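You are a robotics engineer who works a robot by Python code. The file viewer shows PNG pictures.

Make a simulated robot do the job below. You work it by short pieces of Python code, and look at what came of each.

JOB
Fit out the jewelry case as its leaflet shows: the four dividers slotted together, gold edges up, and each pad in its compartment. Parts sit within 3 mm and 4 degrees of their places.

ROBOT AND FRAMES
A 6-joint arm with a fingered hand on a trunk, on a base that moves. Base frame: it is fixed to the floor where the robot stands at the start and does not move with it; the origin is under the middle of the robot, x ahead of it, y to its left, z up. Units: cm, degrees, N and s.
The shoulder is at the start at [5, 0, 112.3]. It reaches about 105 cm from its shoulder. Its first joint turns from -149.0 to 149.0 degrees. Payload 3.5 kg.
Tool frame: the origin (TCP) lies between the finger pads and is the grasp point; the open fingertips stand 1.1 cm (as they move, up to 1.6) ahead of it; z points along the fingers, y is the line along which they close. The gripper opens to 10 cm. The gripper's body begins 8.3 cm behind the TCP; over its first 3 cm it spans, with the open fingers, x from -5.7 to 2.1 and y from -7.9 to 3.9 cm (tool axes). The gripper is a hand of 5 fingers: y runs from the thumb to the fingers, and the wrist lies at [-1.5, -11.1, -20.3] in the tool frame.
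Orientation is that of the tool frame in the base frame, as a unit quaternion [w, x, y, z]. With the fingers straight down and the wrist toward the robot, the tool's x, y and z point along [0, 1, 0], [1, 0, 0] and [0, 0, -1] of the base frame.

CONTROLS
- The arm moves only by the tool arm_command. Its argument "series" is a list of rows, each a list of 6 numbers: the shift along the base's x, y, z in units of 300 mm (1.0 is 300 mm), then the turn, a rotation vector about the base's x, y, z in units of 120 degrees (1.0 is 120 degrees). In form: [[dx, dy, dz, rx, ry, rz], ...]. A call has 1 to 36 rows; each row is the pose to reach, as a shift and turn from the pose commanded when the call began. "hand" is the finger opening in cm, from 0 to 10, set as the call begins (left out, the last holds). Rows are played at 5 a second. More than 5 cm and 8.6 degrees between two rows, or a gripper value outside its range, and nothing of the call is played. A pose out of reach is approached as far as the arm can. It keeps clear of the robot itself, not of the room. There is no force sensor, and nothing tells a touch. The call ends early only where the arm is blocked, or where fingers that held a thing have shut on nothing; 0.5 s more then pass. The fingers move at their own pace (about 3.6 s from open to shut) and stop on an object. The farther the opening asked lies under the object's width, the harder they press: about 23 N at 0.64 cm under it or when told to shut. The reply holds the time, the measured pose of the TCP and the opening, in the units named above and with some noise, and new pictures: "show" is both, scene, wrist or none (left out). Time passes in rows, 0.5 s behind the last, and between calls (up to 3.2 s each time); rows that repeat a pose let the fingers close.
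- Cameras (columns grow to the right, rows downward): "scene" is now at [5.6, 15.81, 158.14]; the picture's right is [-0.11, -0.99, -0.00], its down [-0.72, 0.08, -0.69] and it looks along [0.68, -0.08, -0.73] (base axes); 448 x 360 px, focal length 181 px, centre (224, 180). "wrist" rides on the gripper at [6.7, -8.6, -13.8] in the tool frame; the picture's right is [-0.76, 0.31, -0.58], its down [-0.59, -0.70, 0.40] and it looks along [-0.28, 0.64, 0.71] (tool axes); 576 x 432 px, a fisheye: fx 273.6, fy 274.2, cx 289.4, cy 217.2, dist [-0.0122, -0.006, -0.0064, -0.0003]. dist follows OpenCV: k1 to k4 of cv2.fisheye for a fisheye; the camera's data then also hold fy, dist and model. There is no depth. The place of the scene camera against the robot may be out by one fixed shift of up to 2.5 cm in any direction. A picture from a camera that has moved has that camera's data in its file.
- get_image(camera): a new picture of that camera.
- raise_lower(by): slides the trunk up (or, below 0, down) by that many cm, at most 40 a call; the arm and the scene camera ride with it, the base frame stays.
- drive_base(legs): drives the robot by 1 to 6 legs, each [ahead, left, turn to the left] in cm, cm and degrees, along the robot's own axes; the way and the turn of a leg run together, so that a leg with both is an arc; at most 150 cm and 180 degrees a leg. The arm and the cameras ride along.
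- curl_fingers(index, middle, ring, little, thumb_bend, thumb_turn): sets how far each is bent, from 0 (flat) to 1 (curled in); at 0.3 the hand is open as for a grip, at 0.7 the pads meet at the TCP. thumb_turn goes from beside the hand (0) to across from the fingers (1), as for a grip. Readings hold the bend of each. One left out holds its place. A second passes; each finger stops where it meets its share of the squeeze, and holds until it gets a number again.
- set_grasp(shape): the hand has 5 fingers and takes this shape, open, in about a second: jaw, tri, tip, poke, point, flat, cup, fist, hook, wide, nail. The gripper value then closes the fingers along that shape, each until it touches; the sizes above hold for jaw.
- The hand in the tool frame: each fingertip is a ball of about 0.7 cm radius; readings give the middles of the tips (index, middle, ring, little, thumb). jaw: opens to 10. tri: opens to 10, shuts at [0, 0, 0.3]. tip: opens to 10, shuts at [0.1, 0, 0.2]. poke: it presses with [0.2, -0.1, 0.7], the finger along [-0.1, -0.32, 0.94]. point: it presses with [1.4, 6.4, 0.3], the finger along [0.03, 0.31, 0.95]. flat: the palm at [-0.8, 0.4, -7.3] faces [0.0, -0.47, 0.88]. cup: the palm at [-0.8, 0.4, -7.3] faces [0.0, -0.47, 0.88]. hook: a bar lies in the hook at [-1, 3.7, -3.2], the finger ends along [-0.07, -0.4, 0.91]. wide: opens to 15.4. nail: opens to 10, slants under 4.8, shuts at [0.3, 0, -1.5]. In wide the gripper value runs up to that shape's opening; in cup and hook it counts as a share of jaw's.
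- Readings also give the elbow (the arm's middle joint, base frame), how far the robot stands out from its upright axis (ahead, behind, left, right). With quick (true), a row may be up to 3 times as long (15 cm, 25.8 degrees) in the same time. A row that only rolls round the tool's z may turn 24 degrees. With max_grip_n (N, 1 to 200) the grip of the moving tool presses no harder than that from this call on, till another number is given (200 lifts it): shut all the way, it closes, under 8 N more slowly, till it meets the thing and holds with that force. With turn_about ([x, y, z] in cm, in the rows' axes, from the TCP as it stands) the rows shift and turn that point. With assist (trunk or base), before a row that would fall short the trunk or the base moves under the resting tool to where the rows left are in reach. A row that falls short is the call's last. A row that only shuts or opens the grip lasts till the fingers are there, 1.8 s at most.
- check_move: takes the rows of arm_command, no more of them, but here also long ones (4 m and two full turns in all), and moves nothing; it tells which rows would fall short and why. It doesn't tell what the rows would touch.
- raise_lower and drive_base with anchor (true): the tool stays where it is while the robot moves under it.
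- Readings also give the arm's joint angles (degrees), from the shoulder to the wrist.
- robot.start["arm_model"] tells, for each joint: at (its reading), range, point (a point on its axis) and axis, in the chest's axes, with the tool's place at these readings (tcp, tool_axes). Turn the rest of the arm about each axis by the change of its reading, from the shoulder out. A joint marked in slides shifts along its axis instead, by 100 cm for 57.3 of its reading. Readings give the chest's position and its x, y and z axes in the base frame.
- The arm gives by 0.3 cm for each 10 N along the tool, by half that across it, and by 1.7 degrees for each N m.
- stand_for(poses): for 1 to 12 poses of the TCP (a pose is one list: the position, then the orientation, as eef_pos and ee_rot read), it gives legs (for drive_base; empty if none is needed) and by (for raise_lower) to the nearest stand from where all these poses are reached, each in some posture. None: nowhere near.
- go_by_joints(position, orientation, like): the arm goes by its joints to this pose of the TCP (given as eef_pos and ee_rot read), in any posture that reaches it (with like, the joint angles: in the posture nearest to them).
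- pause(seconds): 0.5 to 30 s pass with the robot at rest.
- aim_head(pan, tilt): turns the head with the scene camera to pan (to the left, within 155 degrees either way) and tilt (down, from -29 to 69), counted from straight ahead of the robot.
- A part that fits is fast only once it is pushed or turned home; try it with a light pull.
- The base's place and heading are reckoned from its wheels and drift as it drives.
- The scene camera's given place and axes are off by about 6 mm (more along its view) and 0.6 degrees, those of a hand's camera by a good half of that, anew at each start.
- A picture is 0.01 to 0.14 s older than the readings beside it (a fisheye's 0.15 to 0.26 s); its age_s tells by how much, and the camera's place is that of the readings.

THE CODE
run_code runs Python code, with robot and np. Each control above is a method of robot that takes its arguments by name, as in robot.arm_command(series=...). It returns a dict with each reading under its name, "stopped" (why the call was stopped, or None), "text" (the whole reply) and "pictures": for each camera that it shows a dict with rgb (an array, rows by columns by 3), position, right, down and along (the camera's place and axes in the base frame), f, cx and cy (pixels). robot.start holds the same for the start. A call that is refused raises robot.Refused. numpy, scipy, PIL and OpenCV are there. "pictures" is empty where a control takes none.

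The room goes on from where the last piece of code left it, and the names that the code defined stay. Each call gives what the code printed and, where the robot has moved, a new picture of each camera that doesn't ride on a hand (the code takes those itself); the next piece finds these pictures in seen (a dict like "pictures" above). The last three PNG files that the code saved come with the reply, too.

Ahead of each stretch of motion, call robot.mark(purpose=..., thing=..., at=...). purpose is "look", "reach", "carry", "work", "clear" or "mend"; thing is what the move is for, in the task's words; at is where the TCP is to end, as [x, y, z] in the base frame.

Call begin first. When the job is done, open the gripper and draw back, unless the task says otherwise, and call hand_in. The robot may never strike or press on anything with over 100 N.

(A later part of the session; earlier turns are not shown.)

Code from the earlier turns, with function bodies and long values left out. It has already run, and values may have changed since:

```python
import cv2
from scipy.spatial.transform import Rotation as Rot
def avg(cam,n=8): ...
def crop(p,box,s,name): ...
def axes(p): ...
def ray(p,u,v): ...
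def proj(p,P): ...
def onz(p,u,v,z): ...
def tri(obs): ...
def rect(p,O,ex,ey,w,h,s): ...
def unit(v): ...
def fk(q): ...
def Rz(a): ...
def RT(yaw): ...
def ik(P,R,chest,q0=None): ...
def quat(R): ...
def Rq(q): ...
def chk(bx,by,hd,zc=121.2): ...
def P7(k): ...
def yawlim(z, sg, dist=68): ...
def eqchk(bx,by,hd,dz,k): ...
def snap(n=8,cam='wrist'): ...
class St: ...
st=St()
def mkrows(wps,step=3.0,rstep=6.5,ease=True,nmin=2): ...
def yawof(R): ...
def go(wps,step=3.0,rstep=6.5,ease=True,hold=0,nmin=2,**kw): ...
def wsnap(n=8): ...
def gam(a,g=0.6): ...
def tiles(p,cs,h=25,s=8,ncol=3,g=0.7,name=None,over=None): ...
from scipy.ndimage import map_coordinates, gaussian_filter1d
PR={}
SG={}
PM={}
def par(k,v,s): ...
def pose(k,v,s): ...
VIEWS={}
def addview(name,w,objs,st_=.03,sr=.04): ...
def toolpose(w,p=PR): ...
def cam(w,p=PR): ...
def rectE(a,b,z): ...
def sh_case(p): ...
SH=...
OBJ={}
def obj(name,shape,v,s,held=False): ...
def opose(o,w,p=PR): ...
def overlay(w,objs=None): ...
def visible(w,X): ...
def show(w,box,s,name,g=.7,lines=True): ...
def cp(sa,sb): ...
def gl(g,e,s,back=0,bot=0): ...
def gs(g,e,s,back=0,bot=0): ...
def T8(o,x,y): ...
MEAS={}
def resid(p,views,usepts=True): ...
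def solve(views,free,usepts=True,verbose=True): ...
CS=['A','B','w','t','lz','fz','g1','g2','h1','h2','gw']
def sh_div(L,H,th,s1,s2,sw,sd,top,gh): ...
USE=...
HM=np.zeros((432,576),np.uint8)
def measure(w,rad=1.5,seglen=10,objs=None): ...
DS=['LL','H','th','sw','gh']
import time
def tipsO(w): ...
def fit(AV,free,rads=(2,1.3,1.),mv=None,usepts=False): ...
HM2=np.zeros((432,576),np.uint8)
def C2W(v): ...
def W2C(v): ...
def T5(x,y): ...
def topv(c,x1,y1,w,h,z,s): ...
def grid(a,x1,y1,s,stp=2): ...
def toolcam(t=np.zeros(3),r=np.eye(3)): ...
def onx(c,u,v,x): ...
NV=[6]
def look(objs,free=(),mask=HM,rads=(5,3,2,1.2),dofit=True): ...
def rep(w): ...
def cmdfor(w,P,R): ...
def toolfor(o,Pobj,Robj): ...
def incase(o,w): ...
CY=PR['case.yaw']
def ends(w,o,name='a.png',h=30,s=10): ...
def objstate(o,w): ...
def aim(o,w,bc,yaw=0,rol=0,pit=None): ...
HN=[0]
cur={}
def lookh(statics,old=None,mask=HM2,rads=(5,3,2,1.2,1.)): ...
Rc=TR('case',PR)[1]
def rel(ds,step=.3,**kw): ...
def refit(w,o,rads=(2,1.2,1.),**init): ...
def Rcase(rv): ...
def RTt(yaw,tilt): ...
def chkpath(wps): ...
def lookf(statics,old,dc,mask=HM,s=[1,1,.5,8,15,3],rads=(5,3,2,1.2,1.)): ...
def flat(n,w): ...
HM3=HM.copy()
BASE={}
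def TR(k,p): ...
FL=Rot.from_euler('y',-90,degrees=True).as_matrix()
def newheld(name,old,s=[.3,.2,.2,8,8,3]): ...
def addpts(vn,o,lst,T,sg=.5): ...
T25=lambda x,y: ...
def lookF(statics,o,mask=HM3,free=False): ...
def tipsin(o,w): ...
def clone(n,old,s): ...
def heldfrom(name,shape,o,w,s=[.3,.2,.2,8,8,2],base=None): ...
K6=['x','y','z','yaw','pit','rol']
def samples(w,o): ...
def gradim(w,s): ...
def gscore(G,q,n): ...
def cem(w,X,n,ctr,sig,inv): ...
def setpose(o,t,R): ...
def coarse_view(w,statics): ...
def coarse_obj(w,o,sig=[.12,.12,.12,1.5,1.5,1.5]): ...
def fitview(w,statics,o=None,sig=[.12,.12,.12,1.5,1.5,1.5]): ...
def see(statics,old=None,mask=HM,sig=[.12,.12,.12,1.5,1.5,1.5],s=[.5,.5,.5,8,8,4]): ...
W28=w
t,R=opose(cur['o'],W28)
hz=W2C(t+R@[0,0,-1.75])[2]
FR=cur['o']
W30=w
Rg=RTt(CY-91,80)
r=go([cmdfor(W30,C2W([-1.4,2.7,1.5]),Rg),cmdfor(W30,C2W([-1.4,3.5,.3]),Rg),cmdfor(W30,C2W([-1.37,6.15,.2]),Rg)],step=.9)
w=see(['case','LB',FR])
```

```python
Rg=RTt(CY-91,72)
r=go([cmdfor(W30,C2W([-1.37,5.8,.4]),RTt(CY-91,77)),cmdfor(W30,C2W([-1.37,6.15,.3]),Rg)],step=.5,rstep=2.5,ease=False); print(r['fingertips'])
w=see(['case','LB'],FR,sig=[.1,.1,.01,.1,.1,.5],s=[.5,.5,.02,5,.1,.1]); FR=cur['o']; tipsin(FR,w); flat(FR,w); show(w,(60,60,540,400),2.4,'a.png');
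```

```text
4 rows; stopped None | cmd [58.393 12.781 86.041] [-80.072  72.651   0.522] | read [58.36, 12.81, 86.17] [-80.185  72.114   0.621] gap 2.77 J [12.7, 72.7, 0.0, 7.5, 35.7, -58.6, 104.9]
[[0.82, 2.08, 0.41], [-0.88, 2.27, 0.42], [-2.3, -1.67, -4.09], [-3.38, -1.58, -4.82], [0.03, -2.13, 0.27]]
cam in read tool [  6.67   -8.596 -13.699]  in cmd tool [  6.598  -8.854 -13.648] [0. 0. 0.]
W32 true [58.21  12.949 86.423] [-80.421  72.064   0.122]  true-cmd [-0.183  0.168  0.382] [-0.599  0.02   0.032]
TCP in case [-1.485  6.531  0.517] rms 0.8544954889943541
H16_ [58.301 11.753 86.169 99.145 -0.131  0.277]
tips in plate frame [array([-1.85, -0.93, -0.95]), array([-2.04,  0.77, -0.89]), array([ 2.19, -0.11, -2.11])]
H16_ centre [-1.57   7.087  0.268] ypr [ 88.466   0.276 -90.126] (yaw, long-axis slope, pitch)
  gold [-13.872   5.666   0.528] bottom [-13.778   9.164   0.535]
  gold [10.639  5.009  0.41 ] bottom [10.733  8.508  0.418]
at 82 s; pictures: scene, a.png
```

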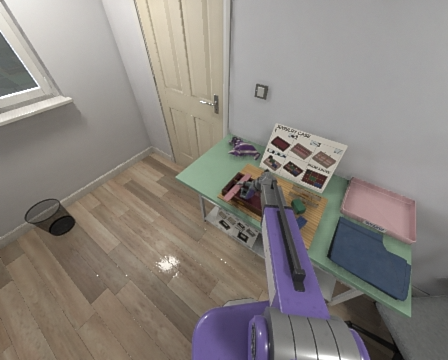

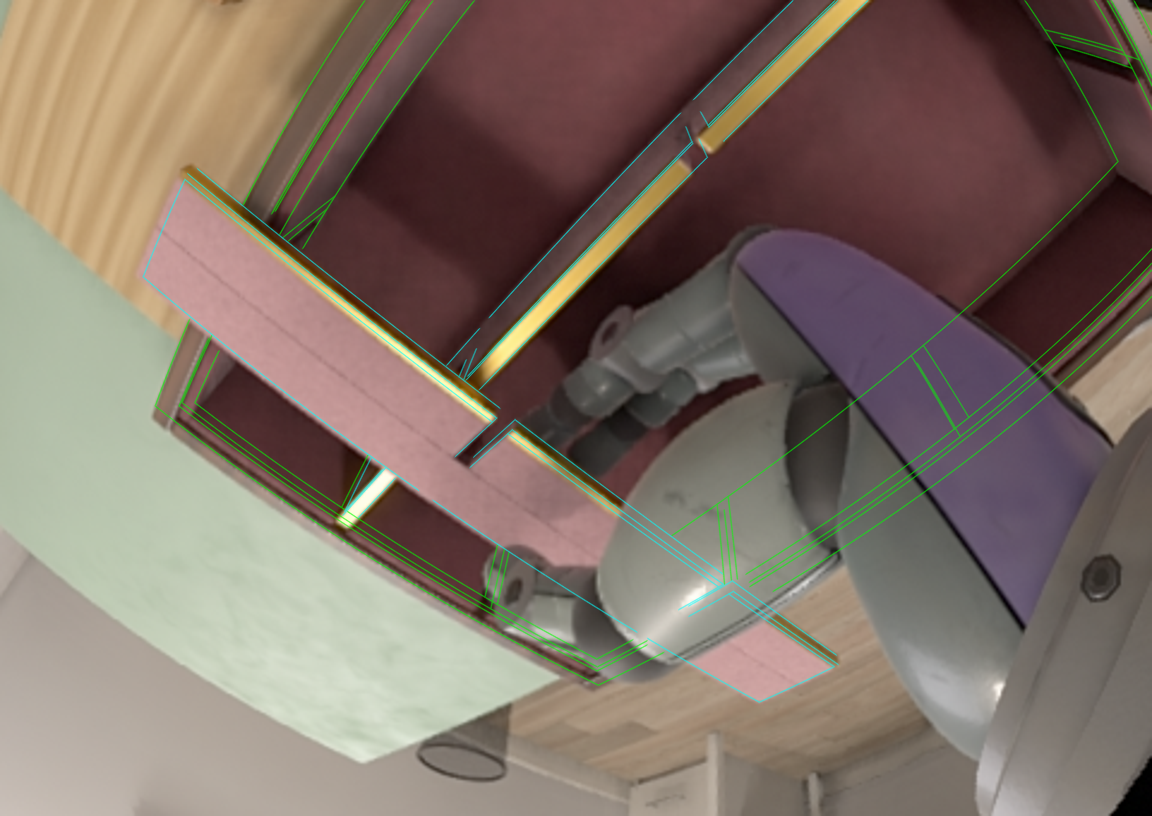

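```python
W32=w
r=go([(st.P+[0,0,.1],st.R)],nmin=1,hand=0,max_grip_n=8,hold=3); print(r['fingertips'],r['bend'])
obj('M0_','L',[PR['L2j.x']+.05,0.1,1.25,180,-9,0],[.5,.5,.5,8,8,4],held=True)
w=see(['case','LB'],'M0_',mask=HM2,sig=[.2,.2,.2,6,2,2]); tipsin(cur['o'],w); flat(cur['o'],w); show(w,(60,60,540,400),2.4,'a.png');
```

```text
5 rows; stopped None | cmd [58.393 12.781 86.141] [-80.072  72.651   0.522] | read [58.32, 12.63, 86.05] [-80.007  72.435   0.636] gap 0.18 J [12.9, 72.5, 0.0, 7.4, 36.2, -58.4, 104.3]
[[0.82, 0.51, 0.05], [-0.88, 0.42, 0.43], [-2.29, -1.98, -5.3], [-3.2, -1.79, -6.11], [0.05, -1.16, 0.16]] [0.71, 0.71, 1.0, 1.0, 0.67, 1.0]
cam in read tool [  6.83   -8.575 -13.725]  in cmd tool [  6.718  -8.502 -13.803] [0. 0. 0.]
W33 true [58.282 12.337 86.105] [-78.847  73.135   1.97 ]  true-cmd [-0.111 -0.444 -0.036] [ 0.554 -0.33  -0.158]
TCP in case [-1.527  5.915  0.2  ] rms 0.988917785790716
H17_ [  0.13   -0.095   1.234 180.063 -15.063  -0.961]
tips in plate frame [array([-0.7 , -0.9 , -1.16]), array([-0.71,  0.81, -1.52]), array([ 0.88, -0.12, -1.68])]
H17_ centre [-1.582  6.447  0.378] ypr [ 87.646  -0.664 -88.213] (yaw, long-axis slope, pitch)
  gold [-13.905   5.209   0.496] bottom [-13.76    8.705   0.386]
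  gold [10.592  4.202  0.78 ] bottom [10.737  7.698  0.67 ]
at 85 s; pictures: scene, a.png
```

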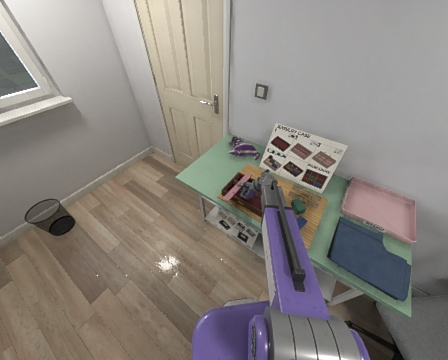

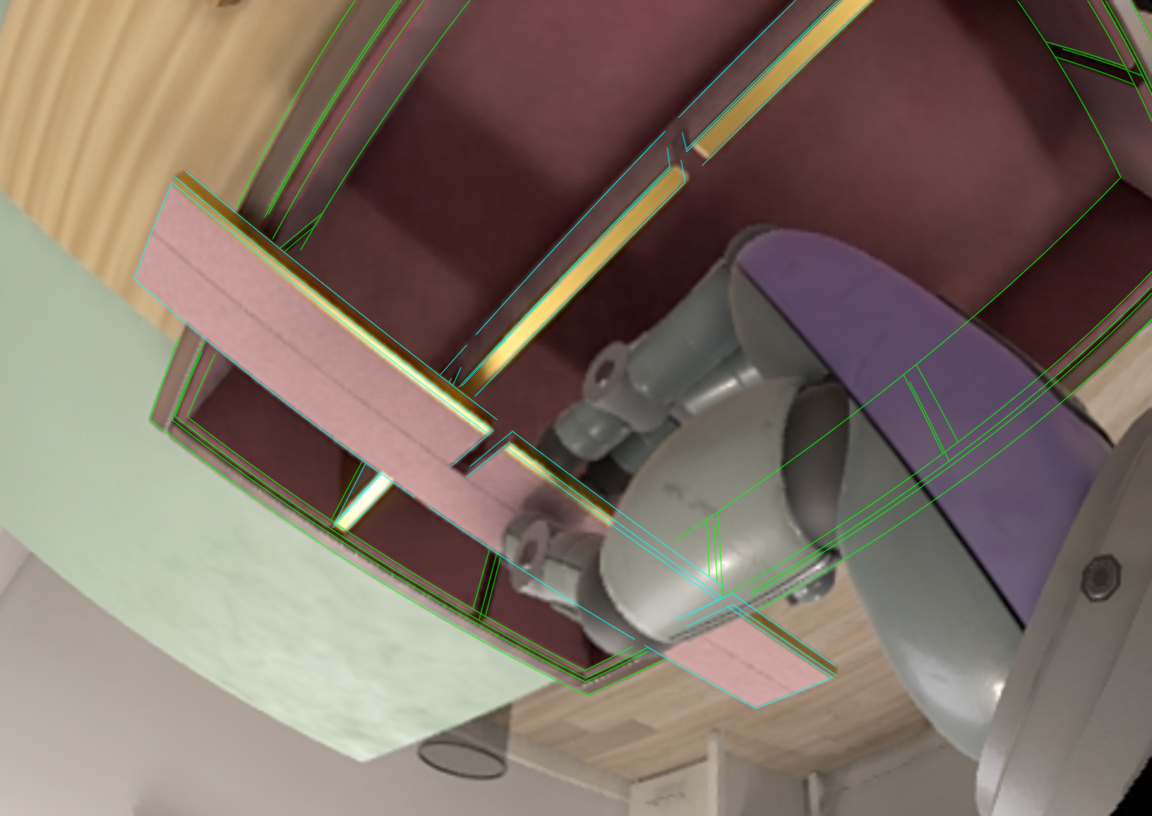

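```python
r=go([(st.P+[0,0,1.0],st.R),(st.P+[0,0,4.0],RTt(CY-90,55))],step=.8,rstep=5); print(r['fingertips'],r['bend'])
w=see(['case','LB'],cur['o'],mask=HM2,sig=[.2,.2,.2,8,2,2]); tipsin(cur['o'],w); show(w,(60,60,540,400),2.4,'a.png');
```

```text
7 rows; stopped None | cmd [58.393 12.781 90.141] [-79.32  55.     0.  ] | read [58.34, 12.83, 90.29] [-79.591  55.042  -0.142] gap 0.69 J [8.3, 80.5, 0.0, 8.2, 15.9, -71.0, 119.4]
[[0.83, 0.47, 0.08], [-0.88, 0.26, 0.24], [-2.29, -1.9, -5.5], [-3.21, -1.72, -6.32], [0.05, -1.16, 0.16]] [0.72, 0.71, 1.0, 1.0, 0.67, 1.0]
cam in read tool [  6.777  -8.524 -13.619]  in cmd tool [  6.738  -8.651 -13.673] [0. 0. 0.]
W34 true [58.2   12.942 90.515] [-79.624  54.848  -0.322]  true-cmd [-0.193  0.161  0.374] [-0.183  0.154 -0.04 ]
TCP in case [-1.496  6.526  4.609] rms 0.8086918305619829
H18_ [ -0.158  -0.109   1.314 177.187  -4.514  -2.51 ]
tips in plate frame [array([-0.69, -0.91, -1.38]), array([-0.58,  0.82, -1.48]), array([ 0.89, -0.04, -1.55])]
at 87 s; pictures: scene, a.png
```

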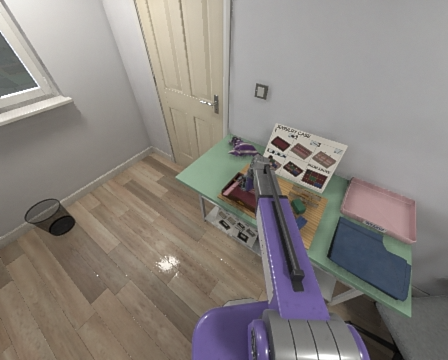

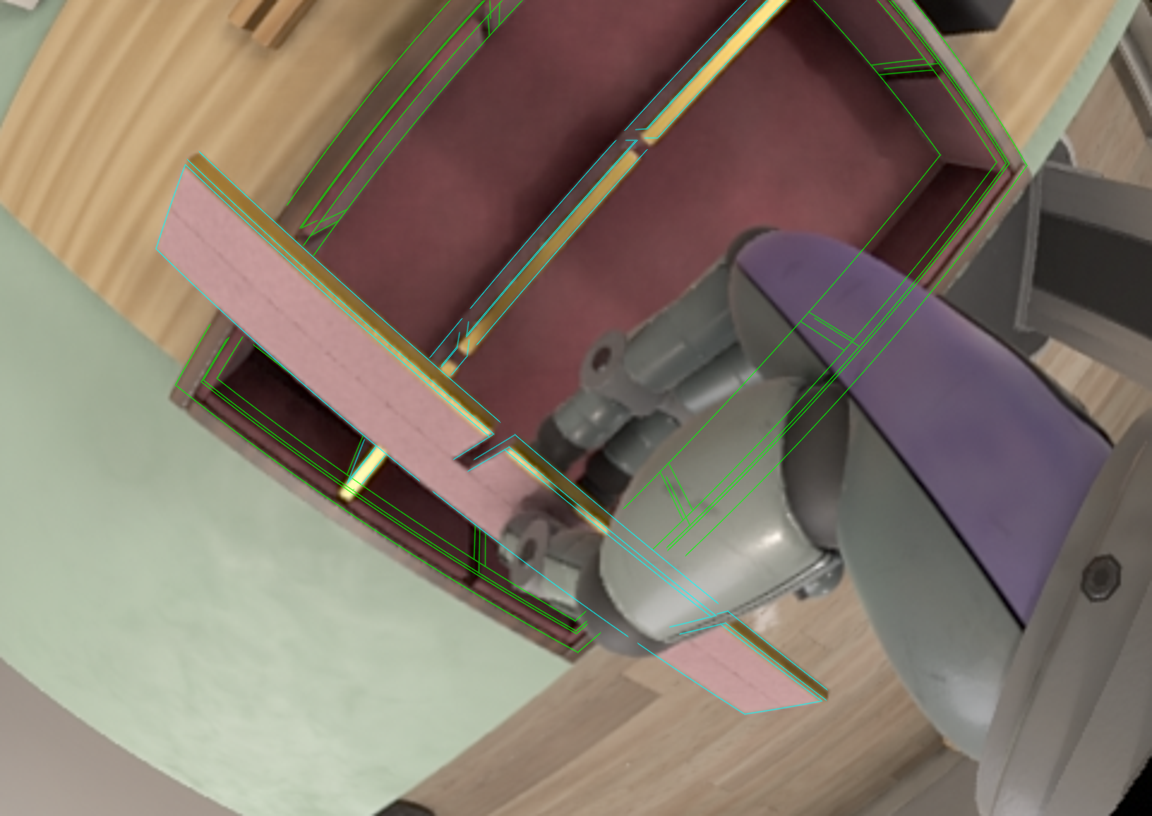

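```python
robot.mark(purpose='carry',thing='near long divider',at=list(map(float,C2W([PR['g1'],0,-1.5]))))
r=go([(C2W([-2,5,5.2]),RTt(CY-55,22)),(C2W([-2.5,3.5,5.2]),RTt(CY-10,2)),(C2W([-3,2,5.2]),RTt(CY+30,0))],step=2,rstep=7); print(r['fingertips'],r['bend'])
w=see(['case','LB'],cur['o'],mask=HM2,sig=[.2,.2,.2,4,3,3]); tipsin(cur['o'],w); show(w,(0,30,480,432),2.4,'a.png');
```

```text
22 rows; stopped None | cmd [57.561  8.216 91.105] [40.68  0.    0.  ] | read [57.62, 8.25, 91.09] [40.458 -0.256 -0.008] gap 0.66 J [3.9, 79.7, 0.0, 3.7, -6.8, -43.0, 11.2]
[[0.83, 0.47, 0.08], [-0.79, 0.39, 0.43], [-2.29, -1.9, -5.5], [-3.21, -1.72, -6.32], [0.05, -1.16, 0.16]] [0.72, 0.71, 1.0, 1.0, 0.67, 1.0]
cam in read tool [  6.666  -8.682 -13.78 ]  in cmd tool [  6.689  -8.651 -13.725] [0. 0. 0.]
W35 true [57.597  7.988 91.009] [40.249  0.054 -0.136]  true-cmd [ 0.037 -0.228 -0.096] [-0.138 -0.047 -0.431]
TCP in case [-3.006  1.769  5.104] rms 0.6253062964460385
H19_ [ -0.156  -0.095   1.322 178.187  -3.755  -2.69 ]
tips in plate frame [array([-0.69, -0.88, -1.4 ]), array([-0.68,  0.76, -1.68]), array([ 0.91, -0.04, -1.55])]
at 92 s; pictures: scene, a.png
```

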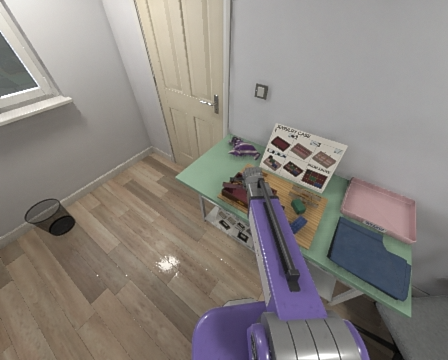

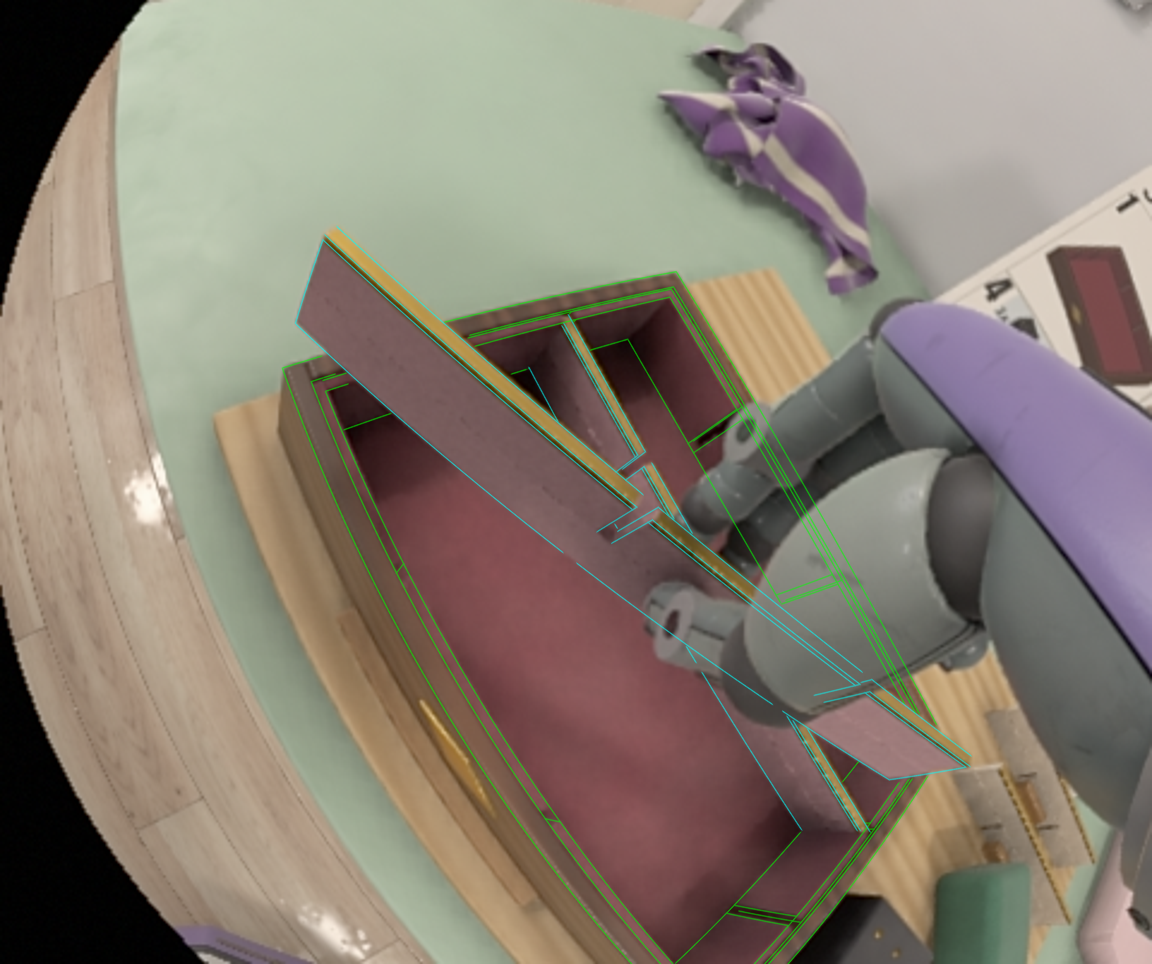

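```python
Pt,Rt=toolfor(cur['o'],C2W([PR['g1']-.2,0,PR['H']+.8]),Rc@Rot.from_euler('y',-3.2,degrees=True).as_matrix()); Pt=Pt-[.08,-.25,-.05]; print(Pt,yawof(Rt))
r=go([(C2W([-3.3,.8,4.8]),RT(CY+105)),(Pt+[0,0,.6],Rz(-15)@Rt),(Pt,Rt)],rstep=7); print(r['fingertips'],r['bend'])
w=see(['case','LB'],cur['o'],mask=HM2,sig=[.2,.2,.2,3,3,3]); incase(cur['o'],w); show(w,(0,60,480,432),2.5,'a.png'); ends(w,cur['o'],'b.png')
```

```text
[57.199  6.339 88.927] [-167.333   -0.467   -2.707]
23 rows; stopped None | cmd [57.199  6.339 88.927] [-167.333   -0.467   -2.707] | read [57.27, 6.12, 88.78] [-167.391   -0.754   -2.774] gap 0.56 J [9.6, 80.7, 0.0, 14.8, 21.5, -112.0, -148.5]
[[0.89, 0.48, 0.07], [-0.85, 0.28, 0.29], [-2.29, -1.9, -5.5], [-3.21, -1.72, -6.32], [0.11, -1.12, 0.27]] [0.72, 0.71, 1.0, 1.0, 0.68, 1.0]
cam in read tool [  6.521  -8.617 -13.836]  in cmd tool [  6.784  -8.7   -13.65 ] [0. 0. 0.]
W36 true [57.151  5.898 88.715] [-167.603   -0.172   -3.129]  true-cmd [-0.048 -0.441 -0.213] [ 0.475 -0.197 -0.272]
TCP in case [-3.832 -0.202  2.81 ] rms 0.8048665169436758
H20_ [ -0.227  -0.12    1.281 177.314  -1.628  -3.575]
in case: top centre [-3.603 -0.145  4.095] ypr [-1.054 -1.308 -0.463] bottom ends [-3.296 12.09   0.501] [ -3.752 -12.439   0.699]
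at 97 s; pictures: scene, a.png, b.png
```

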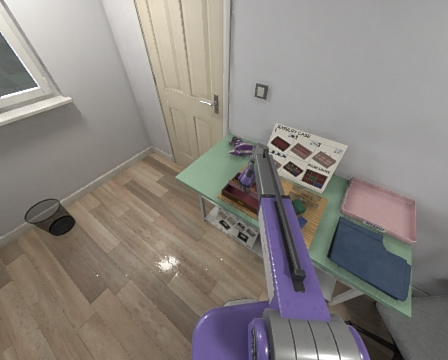

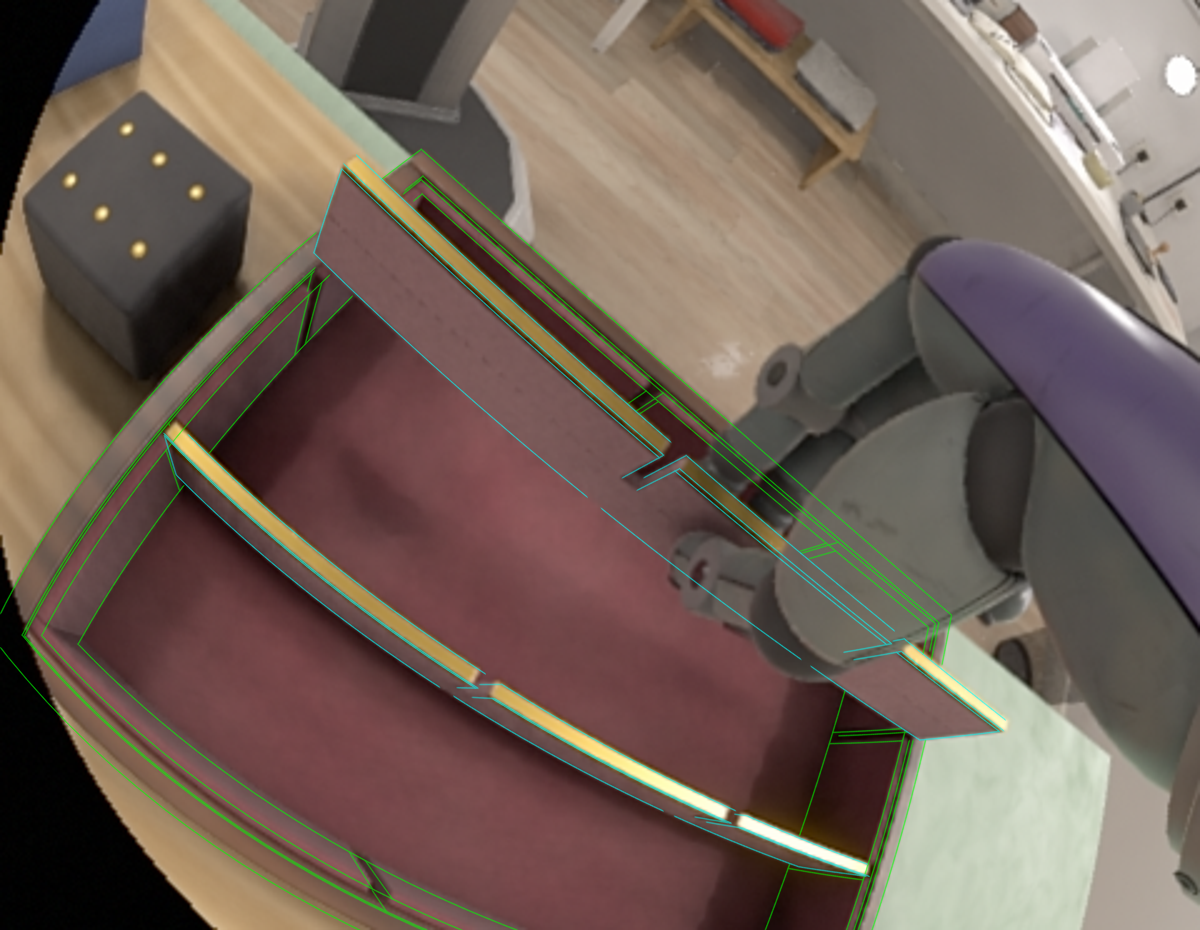

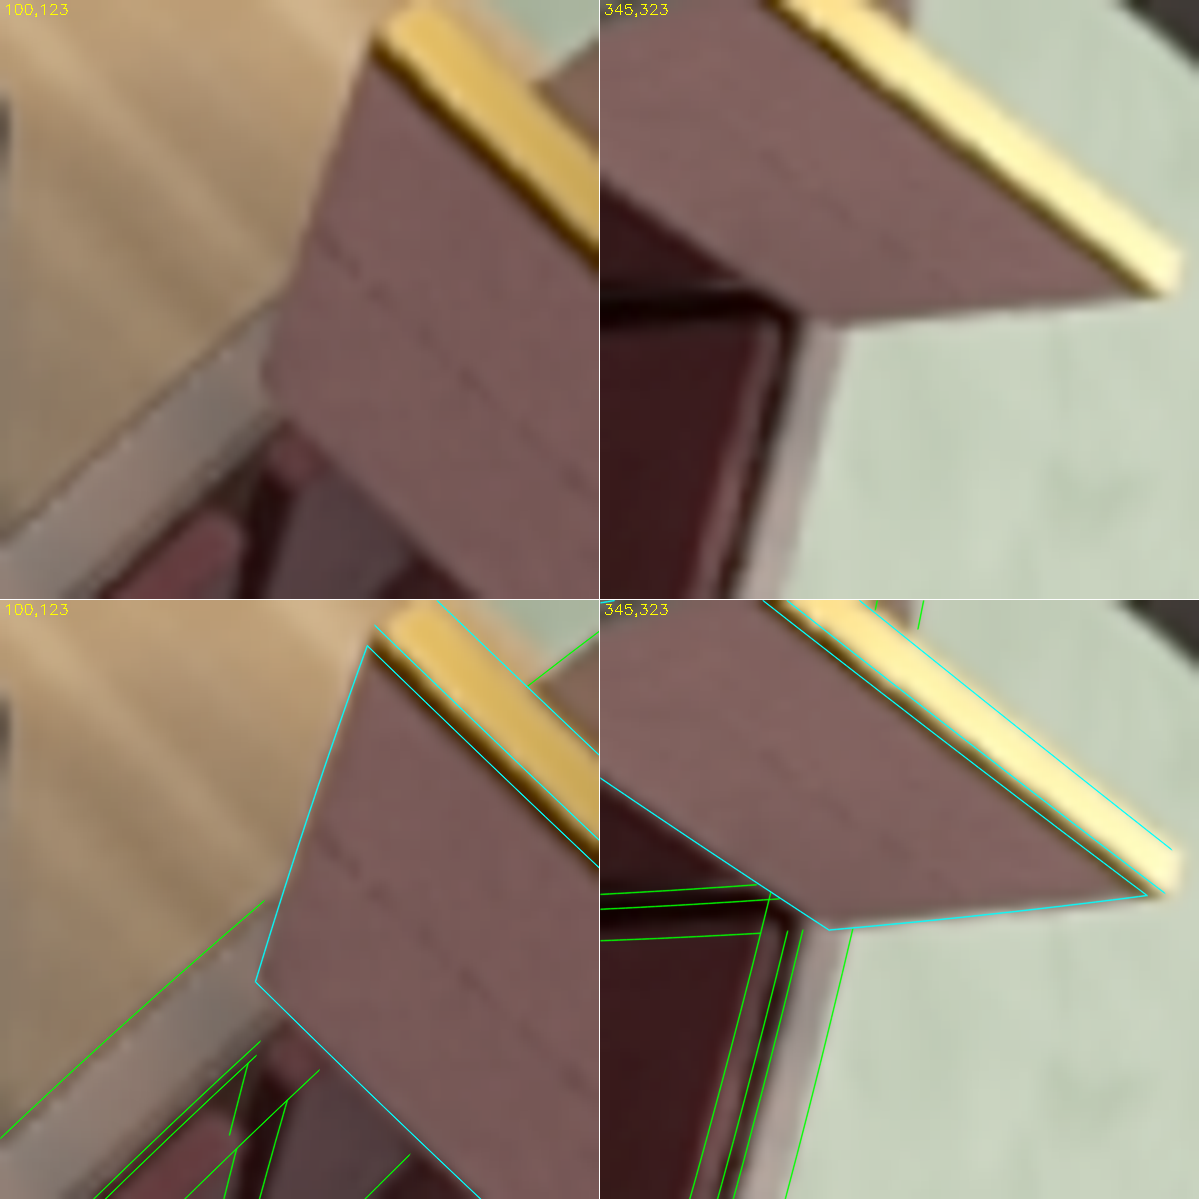

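```python
import inspect
GEXP=[.8]
def measure(w,rad=1.5,seglen=10,objs=None):
    c=cam(w); I=(np.clip(w['f32'],0,255)/255)**GEXP[0]; M=MEAS.setdefault(w['name'],{}); ds=np.arange(-5,5.01,.25); mask=w.get('mask',HM)
    for o in list(M):
        if o not in w['objs']: del M[o]
    for o in objs or w['objs']:
        k=OBJ[o][0]; E,_=SH[k](PR); t,R=opose(o,w); rec=[]; cl=(c['position']-t)@R
        for e0,e1,ch in USE[k]:
            if e0=='far': e0,e1=((e1+15,e1) if cl[0]<0 else (e1,e1+15))
            q=proj(c,t+np.linspace(*E[e0],20)@R.T); Lp=np.linalg.norm(np.diff(q,axis=0),axis=1).sum()
            if Lp<6: continue
            n=max(1,int(round((Lp-4)/(seglen if Lp>40 else 5)))); b=np.linspace(2/Lp,1-2/Lp,n+1)
            SS=b[:-1,None]+np.diff(b)[:,None]*np.linspace(0.05,.95,9); V={}
            for e in(e0,e1):
                if e is None: continue
                X=t+(E[e][0]+(E[e][1]-E[e][0])*SS[...,None])@R.T; V[e]=(X,visible(w,X.reshape(-1,3)).reshape(n,9).all(1))
            for j in range(n):
                e=e0 if V[e0][1][j] else (e1 if e1 is not None and V[e1][1][j] else None)
                if e is None: continue
                X=V[e][0][j]
                if o in('L1','L2','S1','S2','L1g','L2g') and e%15==7 and abs(((X[4]-t)@R)[1])<3.2: continue
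                q=proj(c,X)
                if (q<4).any() or (q[:,0]>571).any() or (q[:,1]>427).any() or mask[q[:,1].astype(int),q[:,0].astype(int)].any(): continue
                d=unit(q[-1]-q[0]); nn=np.array([-d[1],d[0]]); G=(q[:,None]+ds[None,:,None]*nn-.5).astype(np.float32)
                pr=cv2.remap(I,G[...,0],G[...,1],cv2.INTER_CUBIC).mean(0); mu=max(pr[12:29].mean(),.03**GEXP[0]); lv=mu**(1/GEXP[0])
                sat=pr[8:33].max()>.97**GEXP[0]
                pr=pr*255*.8*lv**-.2/(GEXP[0]*lv**(GEXP[0]-1))
                g=gaussian_filter1d(pr,2,axis=0,order=1)*4
                if ch=='red': m=2*abs(g[:,0]-g[:,1])
                elif ch=='yel': m=2*abs(g[:,1]-g[:,2]) if GOLD[0]==0 else abs(g[:,2])
                else: m=np.sqrt(g.mean(1)**2+((g-g.mean(1,keepdims=True))**2).sum(1)*2)
                pk=[i for i in range(1,len(ds)-1) if m[i]>=m[i-1] and m[i]>m[i+1] and abs(ds[i])<=rad and m[i]>2.5]
                if not pk: continue
                i=max(pk,key=lambda i:m[i]); off=ds[i]+.25*.5*(m[i-1]-m[i+1])/(m[i-1]-2*m[i]+m[i+1])
                rec.append((e,SS[j,4],q[4]+off*nn,nn,(0.3+2/m[i])*(1.6 if ch in('weak','red') else 1)*(2.5 if sat else 1),off))
        M[o]={kk:np.array([r[i] for r in rec]) for i,kk in enumerate(['i','s','uv','n','sig','off'])}
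GOLD=[1]
W36=w; HO=cur['o']
for k in('x','y'): SG['LB.'+k]=.3
SG['LB.z']=.15
GV=['W2','W3','W4','W5','W11','W13','W19','W21','W28','W30','W35','W36']
VIEWS['W21']['objs']=['case','LB']; VIEWS['W11']['objs']=['case','L2j']
def gobjs(GV): return sorted({o for v in GV for o in VIEWS[v]['objs']})
PRsave=dict(PR); t0=time.time()
res={}
for ge in (.8,1.5,2.2):
    GEXP[0]=ge; PR.update(PRsave)
    for rad in (1.5,1.1):
        for v in GV: measure(VIEWS[v],rad)
        solve(GV,['he','df','dcx','dcy','SL']+gobjs(GV)+GV+CS+DS,verbose=False)
    rr=resid(PR,GV); res[ge]=dict(PR); print(ge,np.sqrt(np.mean(rr**2)),len(rr),time.time()-t0,' '.join(f'{k}={PR[k]:.3f}' for k in ['df','dcx','dcy','SL']+CS+DS)); incase('LB',W36); incase(VIEWS['W19']['objs'][-1],VIEWS['W19']); incase(VIEWS['W13']['objs'][-1],VIEWS['W13']); incase(HO,W36)
```

```text
0.8 0.6511883875017519 3530 15.206820726394653 df=-0.001 dcx=-0.153 dcy=0.390 SL=8.244 A=9.124 B=13.113 w=0.760 t=0.389 lz=0.120 fz=3.866 g1=-3.305 g2=2.210 h1=-2.572 h2=5.803 gw=0.518 LL=12.250 H=3.527 th=0.420 sw=0.499 gh=0.209
in case: top centre [ 2.107 -0.008 -0.314] ypr [-0.203 -0.324  0.005] bottom ends [ 2.17  12.241 -3.84 ] [  2.084 -12.258  -3.842]
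in case: top centre [ 2.254 -0.172 -0.194] ypr [-0.286  0.24   0.003] bottom ends [ 2.301 12.078 -3.72 ] [  2.179 -12.421  -3.722]
in case: top centre [ 1.983 -0.001  3.549] ypr [-0.138 -2.691  0.251] bottom ends [ 2.175 12.264  0.08 ] [  2.121 -12.235  -0.027]
in case: top centre [-3.422 -0.135  4.204] ypr [-1.13  -0.355 -0.589] bottom ends [-3.158 12.075  0.551] [ -3.643 -12.418   0.803]
1.5 0.6087056601168284 3576 31.096163034439087 df=-0.000 dcx=-0.033 dcy=0.174 SL=8.299 A=9.146 B=13.131 w=0.812 t=0.333 lz=0.161 fz=3.911 g1=-3.311 g2=2.218 h1=-2.574 h2=5.821 gw=0.566 LL=12.276 H=3.561 th=0.402 sw=0.510 gh=0.253
in case: top centre [ 2.108 -0.032 -0.304] ypr [-0.201 -0.189  0.017] bottom ends [ 2.163 12.246 -3.862] [  2.076 -12.307  -3.869]
in case: top centre [ 2.205 -0.159 -0.284] ypr [-0.378  0.349  0.18 ] bottom ends [ 2.264 12.129 -3.806] [  2.102 -12.423  -3.883]
in case: top centre [ 2.    -0.002  3.584] ypr [-0.183 -2.543  0.407] bottom ends [ 2.193 12.299  0.113] [  2.122 -12.253  -0.061]
in case: top centre [-3.428 -0.174  4.214] ypr [-1.235 -0.095 -0.261] bottom ends [-3.158 12.083  0.597] [ -3.687 -12.463   0.709]
2.2 0.6538654745971806 3532 47.105021238327026 df=0.002 dcx=-0.164 dcy=0.076 SL=8.291 A=9.138 B=13.114 w=0.803 t=0.343 lz=0.188 fz=3.919 g1=-3.303 g2=2.215 h1=-2.579 h2=5.807 gw=0.594 LL=12.261 H=3.566 th=0.386 sw=0.516 gh=0.284
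in case: top centre [ 2.097 -0.038 -0.301] ypr [-0.205 -0.15   0.021] bottom ends [ 2.15  12.224 -3.862] [  2.062 -12.297  -3.871]
in case: top centre [ 2.116 -0.096 -0.307] ypr [-0.003 -0.021 -0.166] bottom ends [ 2.118 12.154 -3.908] [  2.116 -12.367  -3.837]
in case: top centre [ 2.02  -0.003  3.594] ypr [-0.178 -2.408  0.478] bottom ends [ 2.204 12.286  0.134] [  2.136 -12.234  -0.071]
in case: top centre [-3.424 -0.181  4.223] ypr [-1.25  -0.057 -0.223] bottom ends [-3.153 12.063  0.61 ] [ -3.688 -12.452   0.705]
at 97 s; pictures: none, as the robot has not moved
```

```python
GEXP[0]=1.5; PR.update(res[1.5]); CY=PR['case.yaw']; Rc=TR('case',PR)[1]
print([round(float(PR['case.'+k]),3) for k in K6],[round(float(PR['he.'+k]),3) for k in K6])
for v in GV: print(v,np.array([PR[v+'.'+k] for k in K6]))
for vn in ['W14','W15','W16','W17','W18','W20']:
    w_=VIEWS[vn]; refit(w_,w_['objs'][-1],rads=(1.5,1.2,1.))
cur.update(o=HO,w=W36); ends(W36,HO)
```

```text
[60.866, 6.951, 85.839, 10.582, -0.007, -0.002] [0.01, 0.088, 0.423, -0.066, 0.018, 0.157]
W2 [ 0.043  0.116 -0.118  0.28   0.136 -0.138]
W3 [ 0.037  0.061 -0.092  0.231  0.132 -0.077]
W4 [ 0.071  0.104 -0.016  0.297  0.055 -0.06 ]
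W5 [-0.063  0.136 -0.009  0.215  0.031 -0.03 ]
W11 [-0.014 -0.059 -0.095 -0.506  0.061  0.161]
W13 [-0.004 -0.198  0.072  0.093  0.186  0.231]
W19 [ 0.072 -0.245 -0.084 -0.143 -0.106  0.098]
W21 [-0.028  0.105  0.142 -0.033  0.143  0.029]
W28 [-0.271 -0.079  0.122 -0.136 -0.111 -0.088]
W30 [ 0.087 -0.221 -0.073  0.15   0.144 -0.26 ]
W35 [ 0.071  0.001 -0.019 -0.014  0.131 -0.172]
W36 [-0.039 -0.277 -0.074 -0.222 -0.019  0.234]
rms 0.6760906279372418 pose [ -0.035  -0.036   1.283 183.417  -2.793  -0.84 ]
in case: top centre [ 2.187 -0.018  2.928] ypr [ 0.357 -1.334  1.227] bottom ends [ 2.187 12.332 -0.368] [  2.352 -12.214  -0.894]
rms 0.6938590718682975 pose [  0.014   0.039   1.257 183.428  -4.321   0.363]
in case: top centre [ 2.09  -0.056  2.624] ypr [ 0.303 -2.912  2.435] bottom ends [ 2.179 12.361 -0.408] [  2.362 -12.168  -1.45 ]
rms 0.676803660697326 pose [  0.05    0.051   1.229 183.412  -6.149   0.03 ]
in case: top centre [ 1.963 -0.064  2.73 ] ypr [ 0.194 -4.722  2.142] bottom ends [ 2.176 12.338 -0.359] [  2.335 -12.197  -1.274]
rms 0.6952547403244571 pose [  0.021   0.044   1.253 182.685  -4.089  -0.065]
in case: top centre [ 2.061 -0.073  2.896] ypr [ 0.558 -2.601  1.888] bottom ends [ 2.084 12.315 -0.255] [  2.359 -12.222  -1.064]
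rms 0.6716598840391175 pose [  0.018   0.06    1.261 181.98   -4.578   0.8  ]
in case: top centre [ 2.097 -0.084  2.389] ypr [ 0.242 -3.083  1.571] bottom ends [ 2.219 12.286 -0.83 ] [  2.358 -12.257  -1.502]
rms 0.7099045878931405 pose [ -0.034   0.167   1.345 181.93   -0.942   0.423]
in case: top centre [ 2.253 -0.15  -0.288] ypr [-0.346  0.39   0.083] bottom ends [ 2.303 12.132 -3.831] [  2.155 -12.42   -3.867]
at 97 s; pictures: a.png
```

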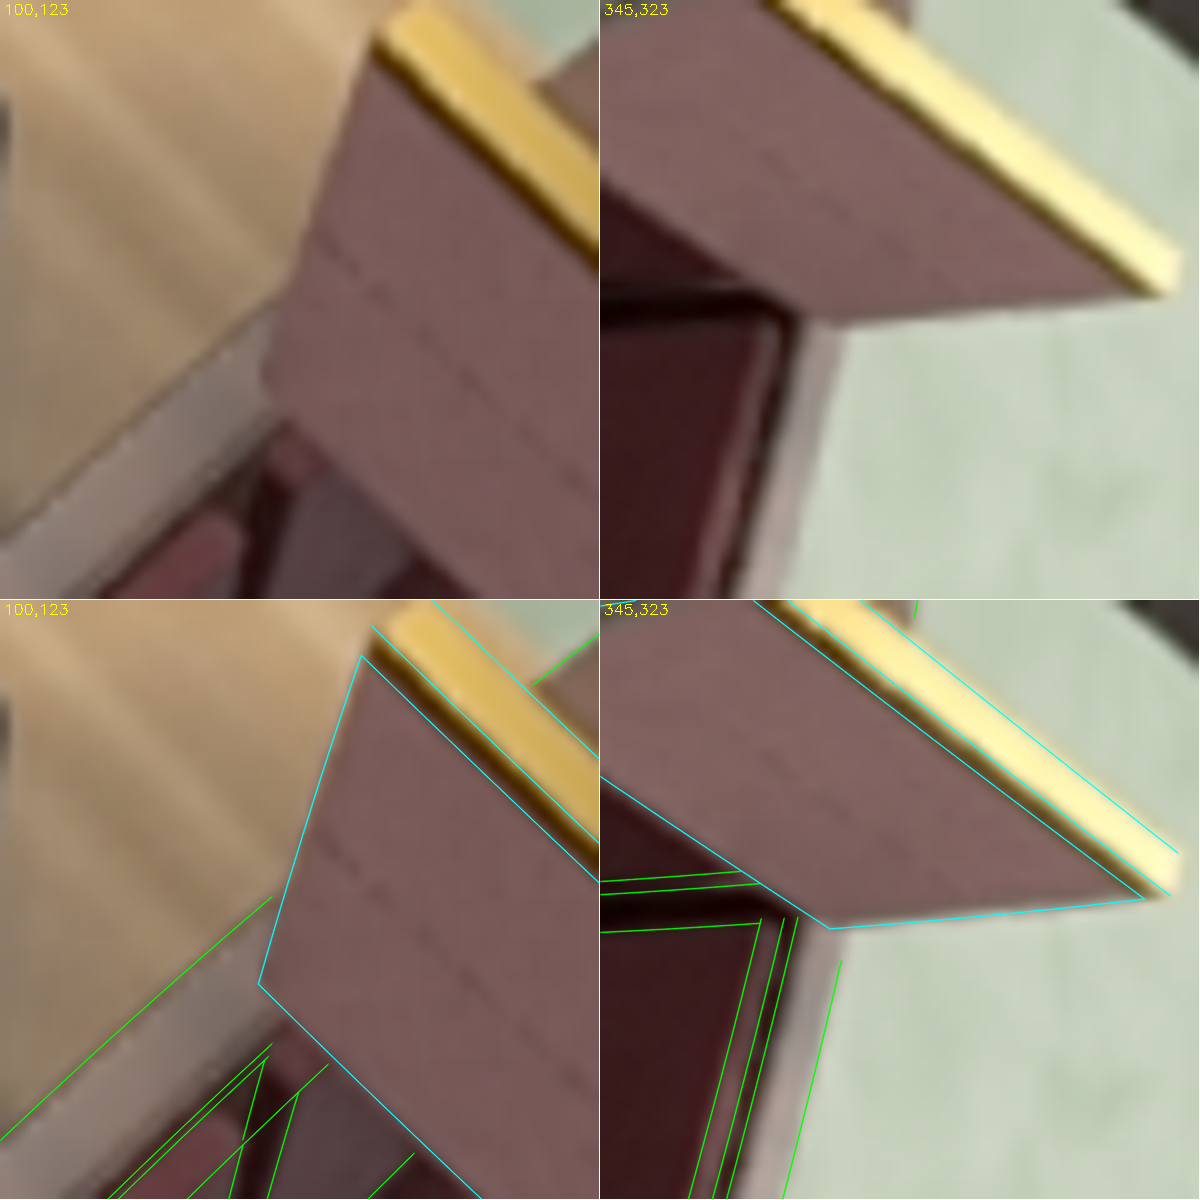

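```python
def see2(statics,mask=HM2,sig=[.08,.08,.08,1.5,1,1]):
    old=cur['o']; pw=cur['w']; NV[0]+=1; w=wsnap(); vn='W%d'%NV[0]; w['mask']=mask
    HN[0]+=1; n='H%d_'%HN[0]; obj(n,OBJ[old][0],[PR[old+'.'+k] for k in K6],[.3,.15,.3,5,5,3],held=True); addview(vn,w,list(statics)+[n],.25,.3)
    Pp,Rp=toolpose(pw); Pe=w['cmdP']+Pp-pw['cmdP']; t0_,R0_=TR(pw['name'],PR); setpose(vn,.5*(Pe-w['TP'])+.5*t0_,R0_)
    S=np.vstack([samples(w,o) for o in statics]); d,M=cem(w,S[:,3:6],S[:,6:],toolpose(w)[0],[.12,.12,.12,.15,.15,.3],True); t,R=TR(vn,PR); setpose(vn,t+d,M@R)
    coarse_obj(w,n,sig)
    for rad in (1.6,1.2,1.): measure(w,rad); solve([vn],[vn,n],verbose=False)
    cur.update(o=n,w=w); rep(w); print('rms',np.sqrt(np.mean(resid(PR,[vn])**2)),'in hand',np.array([PR[n+'.'+k] for k in K6]),'tips',[st.r['fingertips'][i] for i in (0,1,4)]); incase(n,w); return w
r=go([aim(cur['o'],cur['w'],[PR['g1'],0,.25],0.1,0,None)],nmin=2,ease=False)
w=see2(['case','LB']); ends(w,cur['o'])
```

```text
2 rows; stopped None | cmd [57.277  6.53  88.524] [-165.996   -0.452   -2.968] | read [57.31, 6.42, 88.36] [-166.18    -0.473   -2.832] gap 0.0 J [9.4, 80.4, 0.0, 15.1, 20.8, -111.8, -149.8]
cam in read tool [  6.56   -8.862 -13.775]  in cmd tool [  6.679  -8.85  -13.63 ] [0. 0. 0.]
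W37 true [57.368  6.363 88.414] [-166.196   -0.31    -2.604]  true-cmd [ 0.091 -0.167 -0.11 ] [-0.319 -0.225 -0.197]
rms 0.672682566733882 in hand [ -0.223  -0.046   1.299 177.227  -1.419  -1.617] tips [[0.87, 0.42, 0.07], [-0.9, 0.41, 0.29], [0.02, -1.13, 0.35]]
in case: top centre [-3.315  0.064  3.874] ypr [ 0.388 -0.974  0.972] bottom ends [-3.342 12.399  0.523] [ -3.168 -12.15    0.106]
at 98 s; pictures: scene, a.png
```

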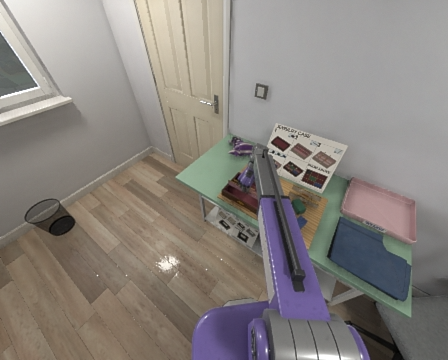

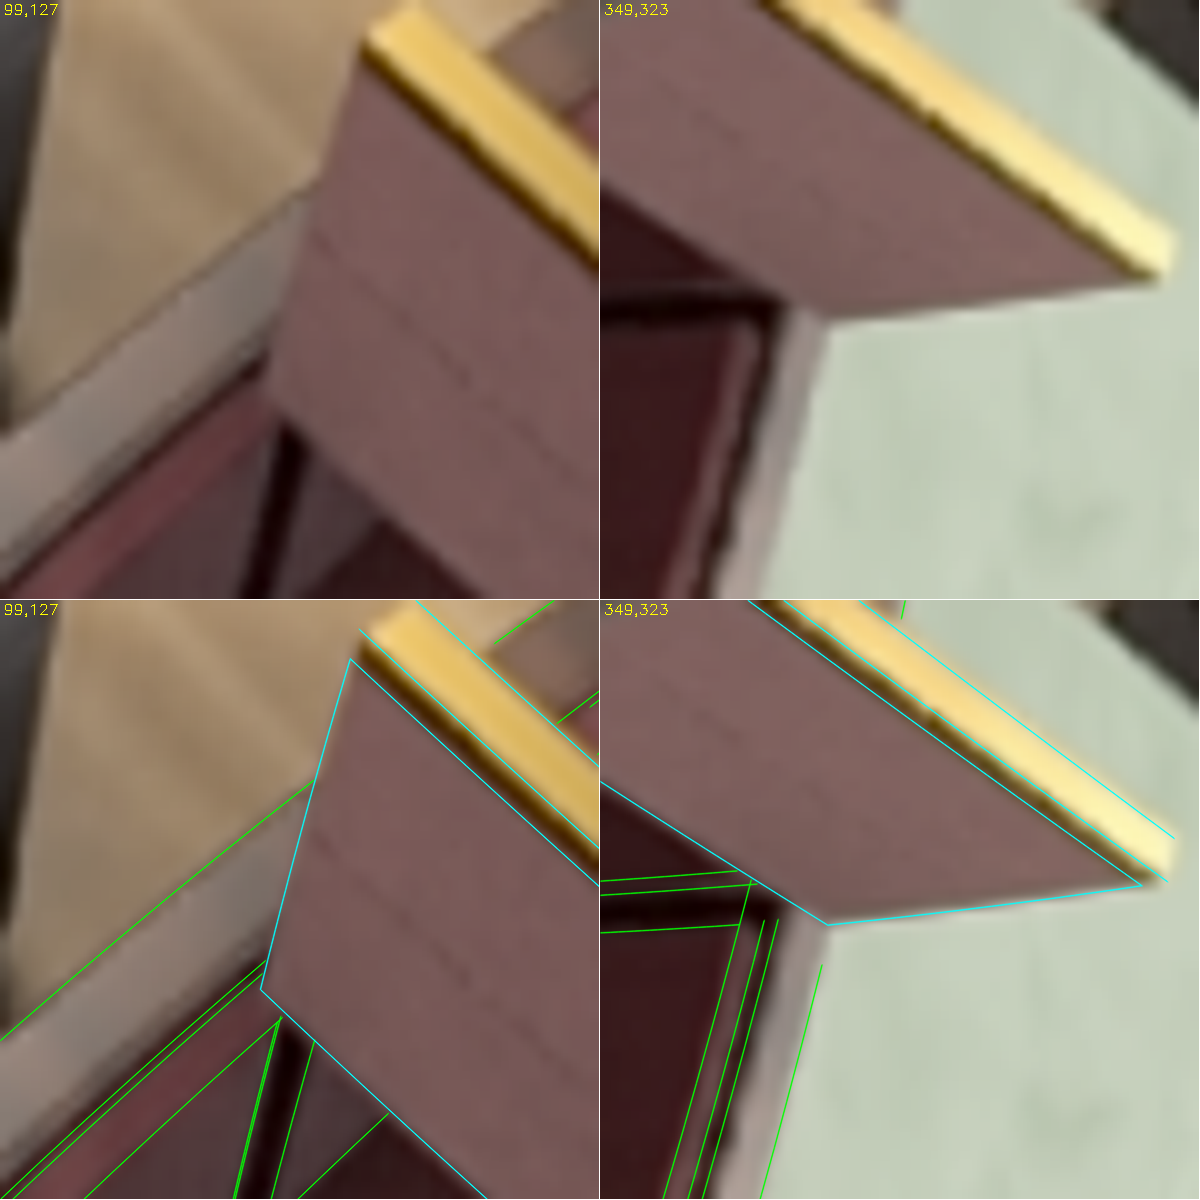

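```python
CH=np.array([11.33,-44.05,121.05]); HD=52.15
def ikw(P,R,q0): return ik(Rz(-HD)@(np.array(P)-CH),Rz(-HD)@R,np.zeros(3),q0)
def qs(w):
    J=np.array(w['read']['joint angles'])[[0,1,3,4,5,6]]; return ikw(w['cmdP'],w['cmdR'],J),ikw(*toolpose(w),J),J
prev=None
for vn in ['W10','W11','W12','W13','W14','W15','W16','W17','W18','W35','W36','W37']:
    w_=VIEWS[vn]
    if vn=='W12': 
        for rad in (1.5,1.): measure(w_,rad); solve([vn],[vn],verbose=False)
    qc,qt,J=qs(w_)
    if prev is not None: print(vn,'dq',np.round(qc-prev,2),' true-cmd',np.round(qt-qc,2))
    prev=qc
```

```text
W11 dq [  -0.64   -0.25    5.88   31.74  -67.43 -167.42]  true-cmd [ 0.25 -0.09  0.01  0.37  0.19  0.36]
W12 dq [ 0.69 -0.35 -0.12  2.87  1.03  0.45]  true-cmd [ 0.07 -0.04 -0.04 -0.07  0.22 -0.21]
W13 dq [ 0.06 -0.36  0.05  0.1   0.47  0.52]  true-cmd [ 0.14 -0.01  0.02  0.27 -0.16 -0.23]
W14 dq [ 0.05 -0.46  0.09 -0.1   0.41 -0.23]  true-cmd [ 0.22 -0.12 -0.    0.26 -0.04 -0.23]
W15 dq [-0.02 -0.29  0.01 -0.03  0.28 -0.1 ]  true-cmd [ 0.2  -0.03 -0.01  0.26 -0.07 -0.18]
W16 dq [-0.03  0.2  -0.07  0.05 -0.18  0.11]  true-cmd [ 0.21 -0.15  0.    0.29  0.04 -0.22]
W17 dq [-0.19  0.07  0.07 -0.64 -0.51 -1.17]  true-cmd [ 0.27 -0.1   0.03  0.39  0.04  0.18]
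W18 dq [-0.24 -0.45  0.18 -0.81  0.02  0.48]  true-cmd [ 0.23  0.    0.03  0.26 -0.13 -0.09]
W35 dq [ -7.81  -0.02 -14.36 -27.28  69.04 157.36]  true-cmd [ 0.07 -0.09 -0.03 -0.15 -0.    0.34]
W36 dq [   5.55    0.98   11.19   27.82  -68.78 -159.25]  true-cmd [ 0.33 -0.17 -0.07  0.28  0.17 -0.26]
W37 dq [-0.19 -0.27  0.18 -0.47 -0.03 -1.33]  true-cmd [ 0.06 -0.07 -0.02 -0.29  0.09  0.19]
at 98 s; pictures: none, as the robot has not moved
```

```python
r=go([aim(cur['o'],cur['w'],[PR['g1'],0,.12],0.1,0.2,None)],nmin=2,ease=False)
w=see2(['case','LB']); ends(w,cur['o'])
```

```text
2 rows; stopped None | cmd [57.239  6.429 88.33 ] [-166.304   -0.493   -2.198] | read [57.18, 6.34, 88.22] [-166.185   -0.39    -2.169] gap 0.0 J [9.2, 80.2, 0.0, 15.1, 20.4, -112.0, -149.4]
cam in read tool [  6.624  -8.924 -13.732]  in cmd tool [  6.675  -8.837 -13.642] [0. 0. 0.]
W38 true [57.333  6.296 88.186] [-166.049   -0.067   -2.223]  true-cmd [ 0.094 -0.133 -0.144] [ 0.126 -0.407  0.255]
rms 0.6470367578519507 in hand [ -0.22   -0.047   1.295 177.213  -1.443  -1.626] tips [[0.87, 0.42, 0.07], [-0.9, 0.41, 0.29], [0.02, -1.13, 0.35]]
in case: top centre [-3.371  0.015  3.644] ypr [ 0.528 -1.26   0.594] bottom ends [-3.409 12.327  0.211] [ -3.178 -12.223  -0.044]
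at 98 s; pictures: scene, a.png
```

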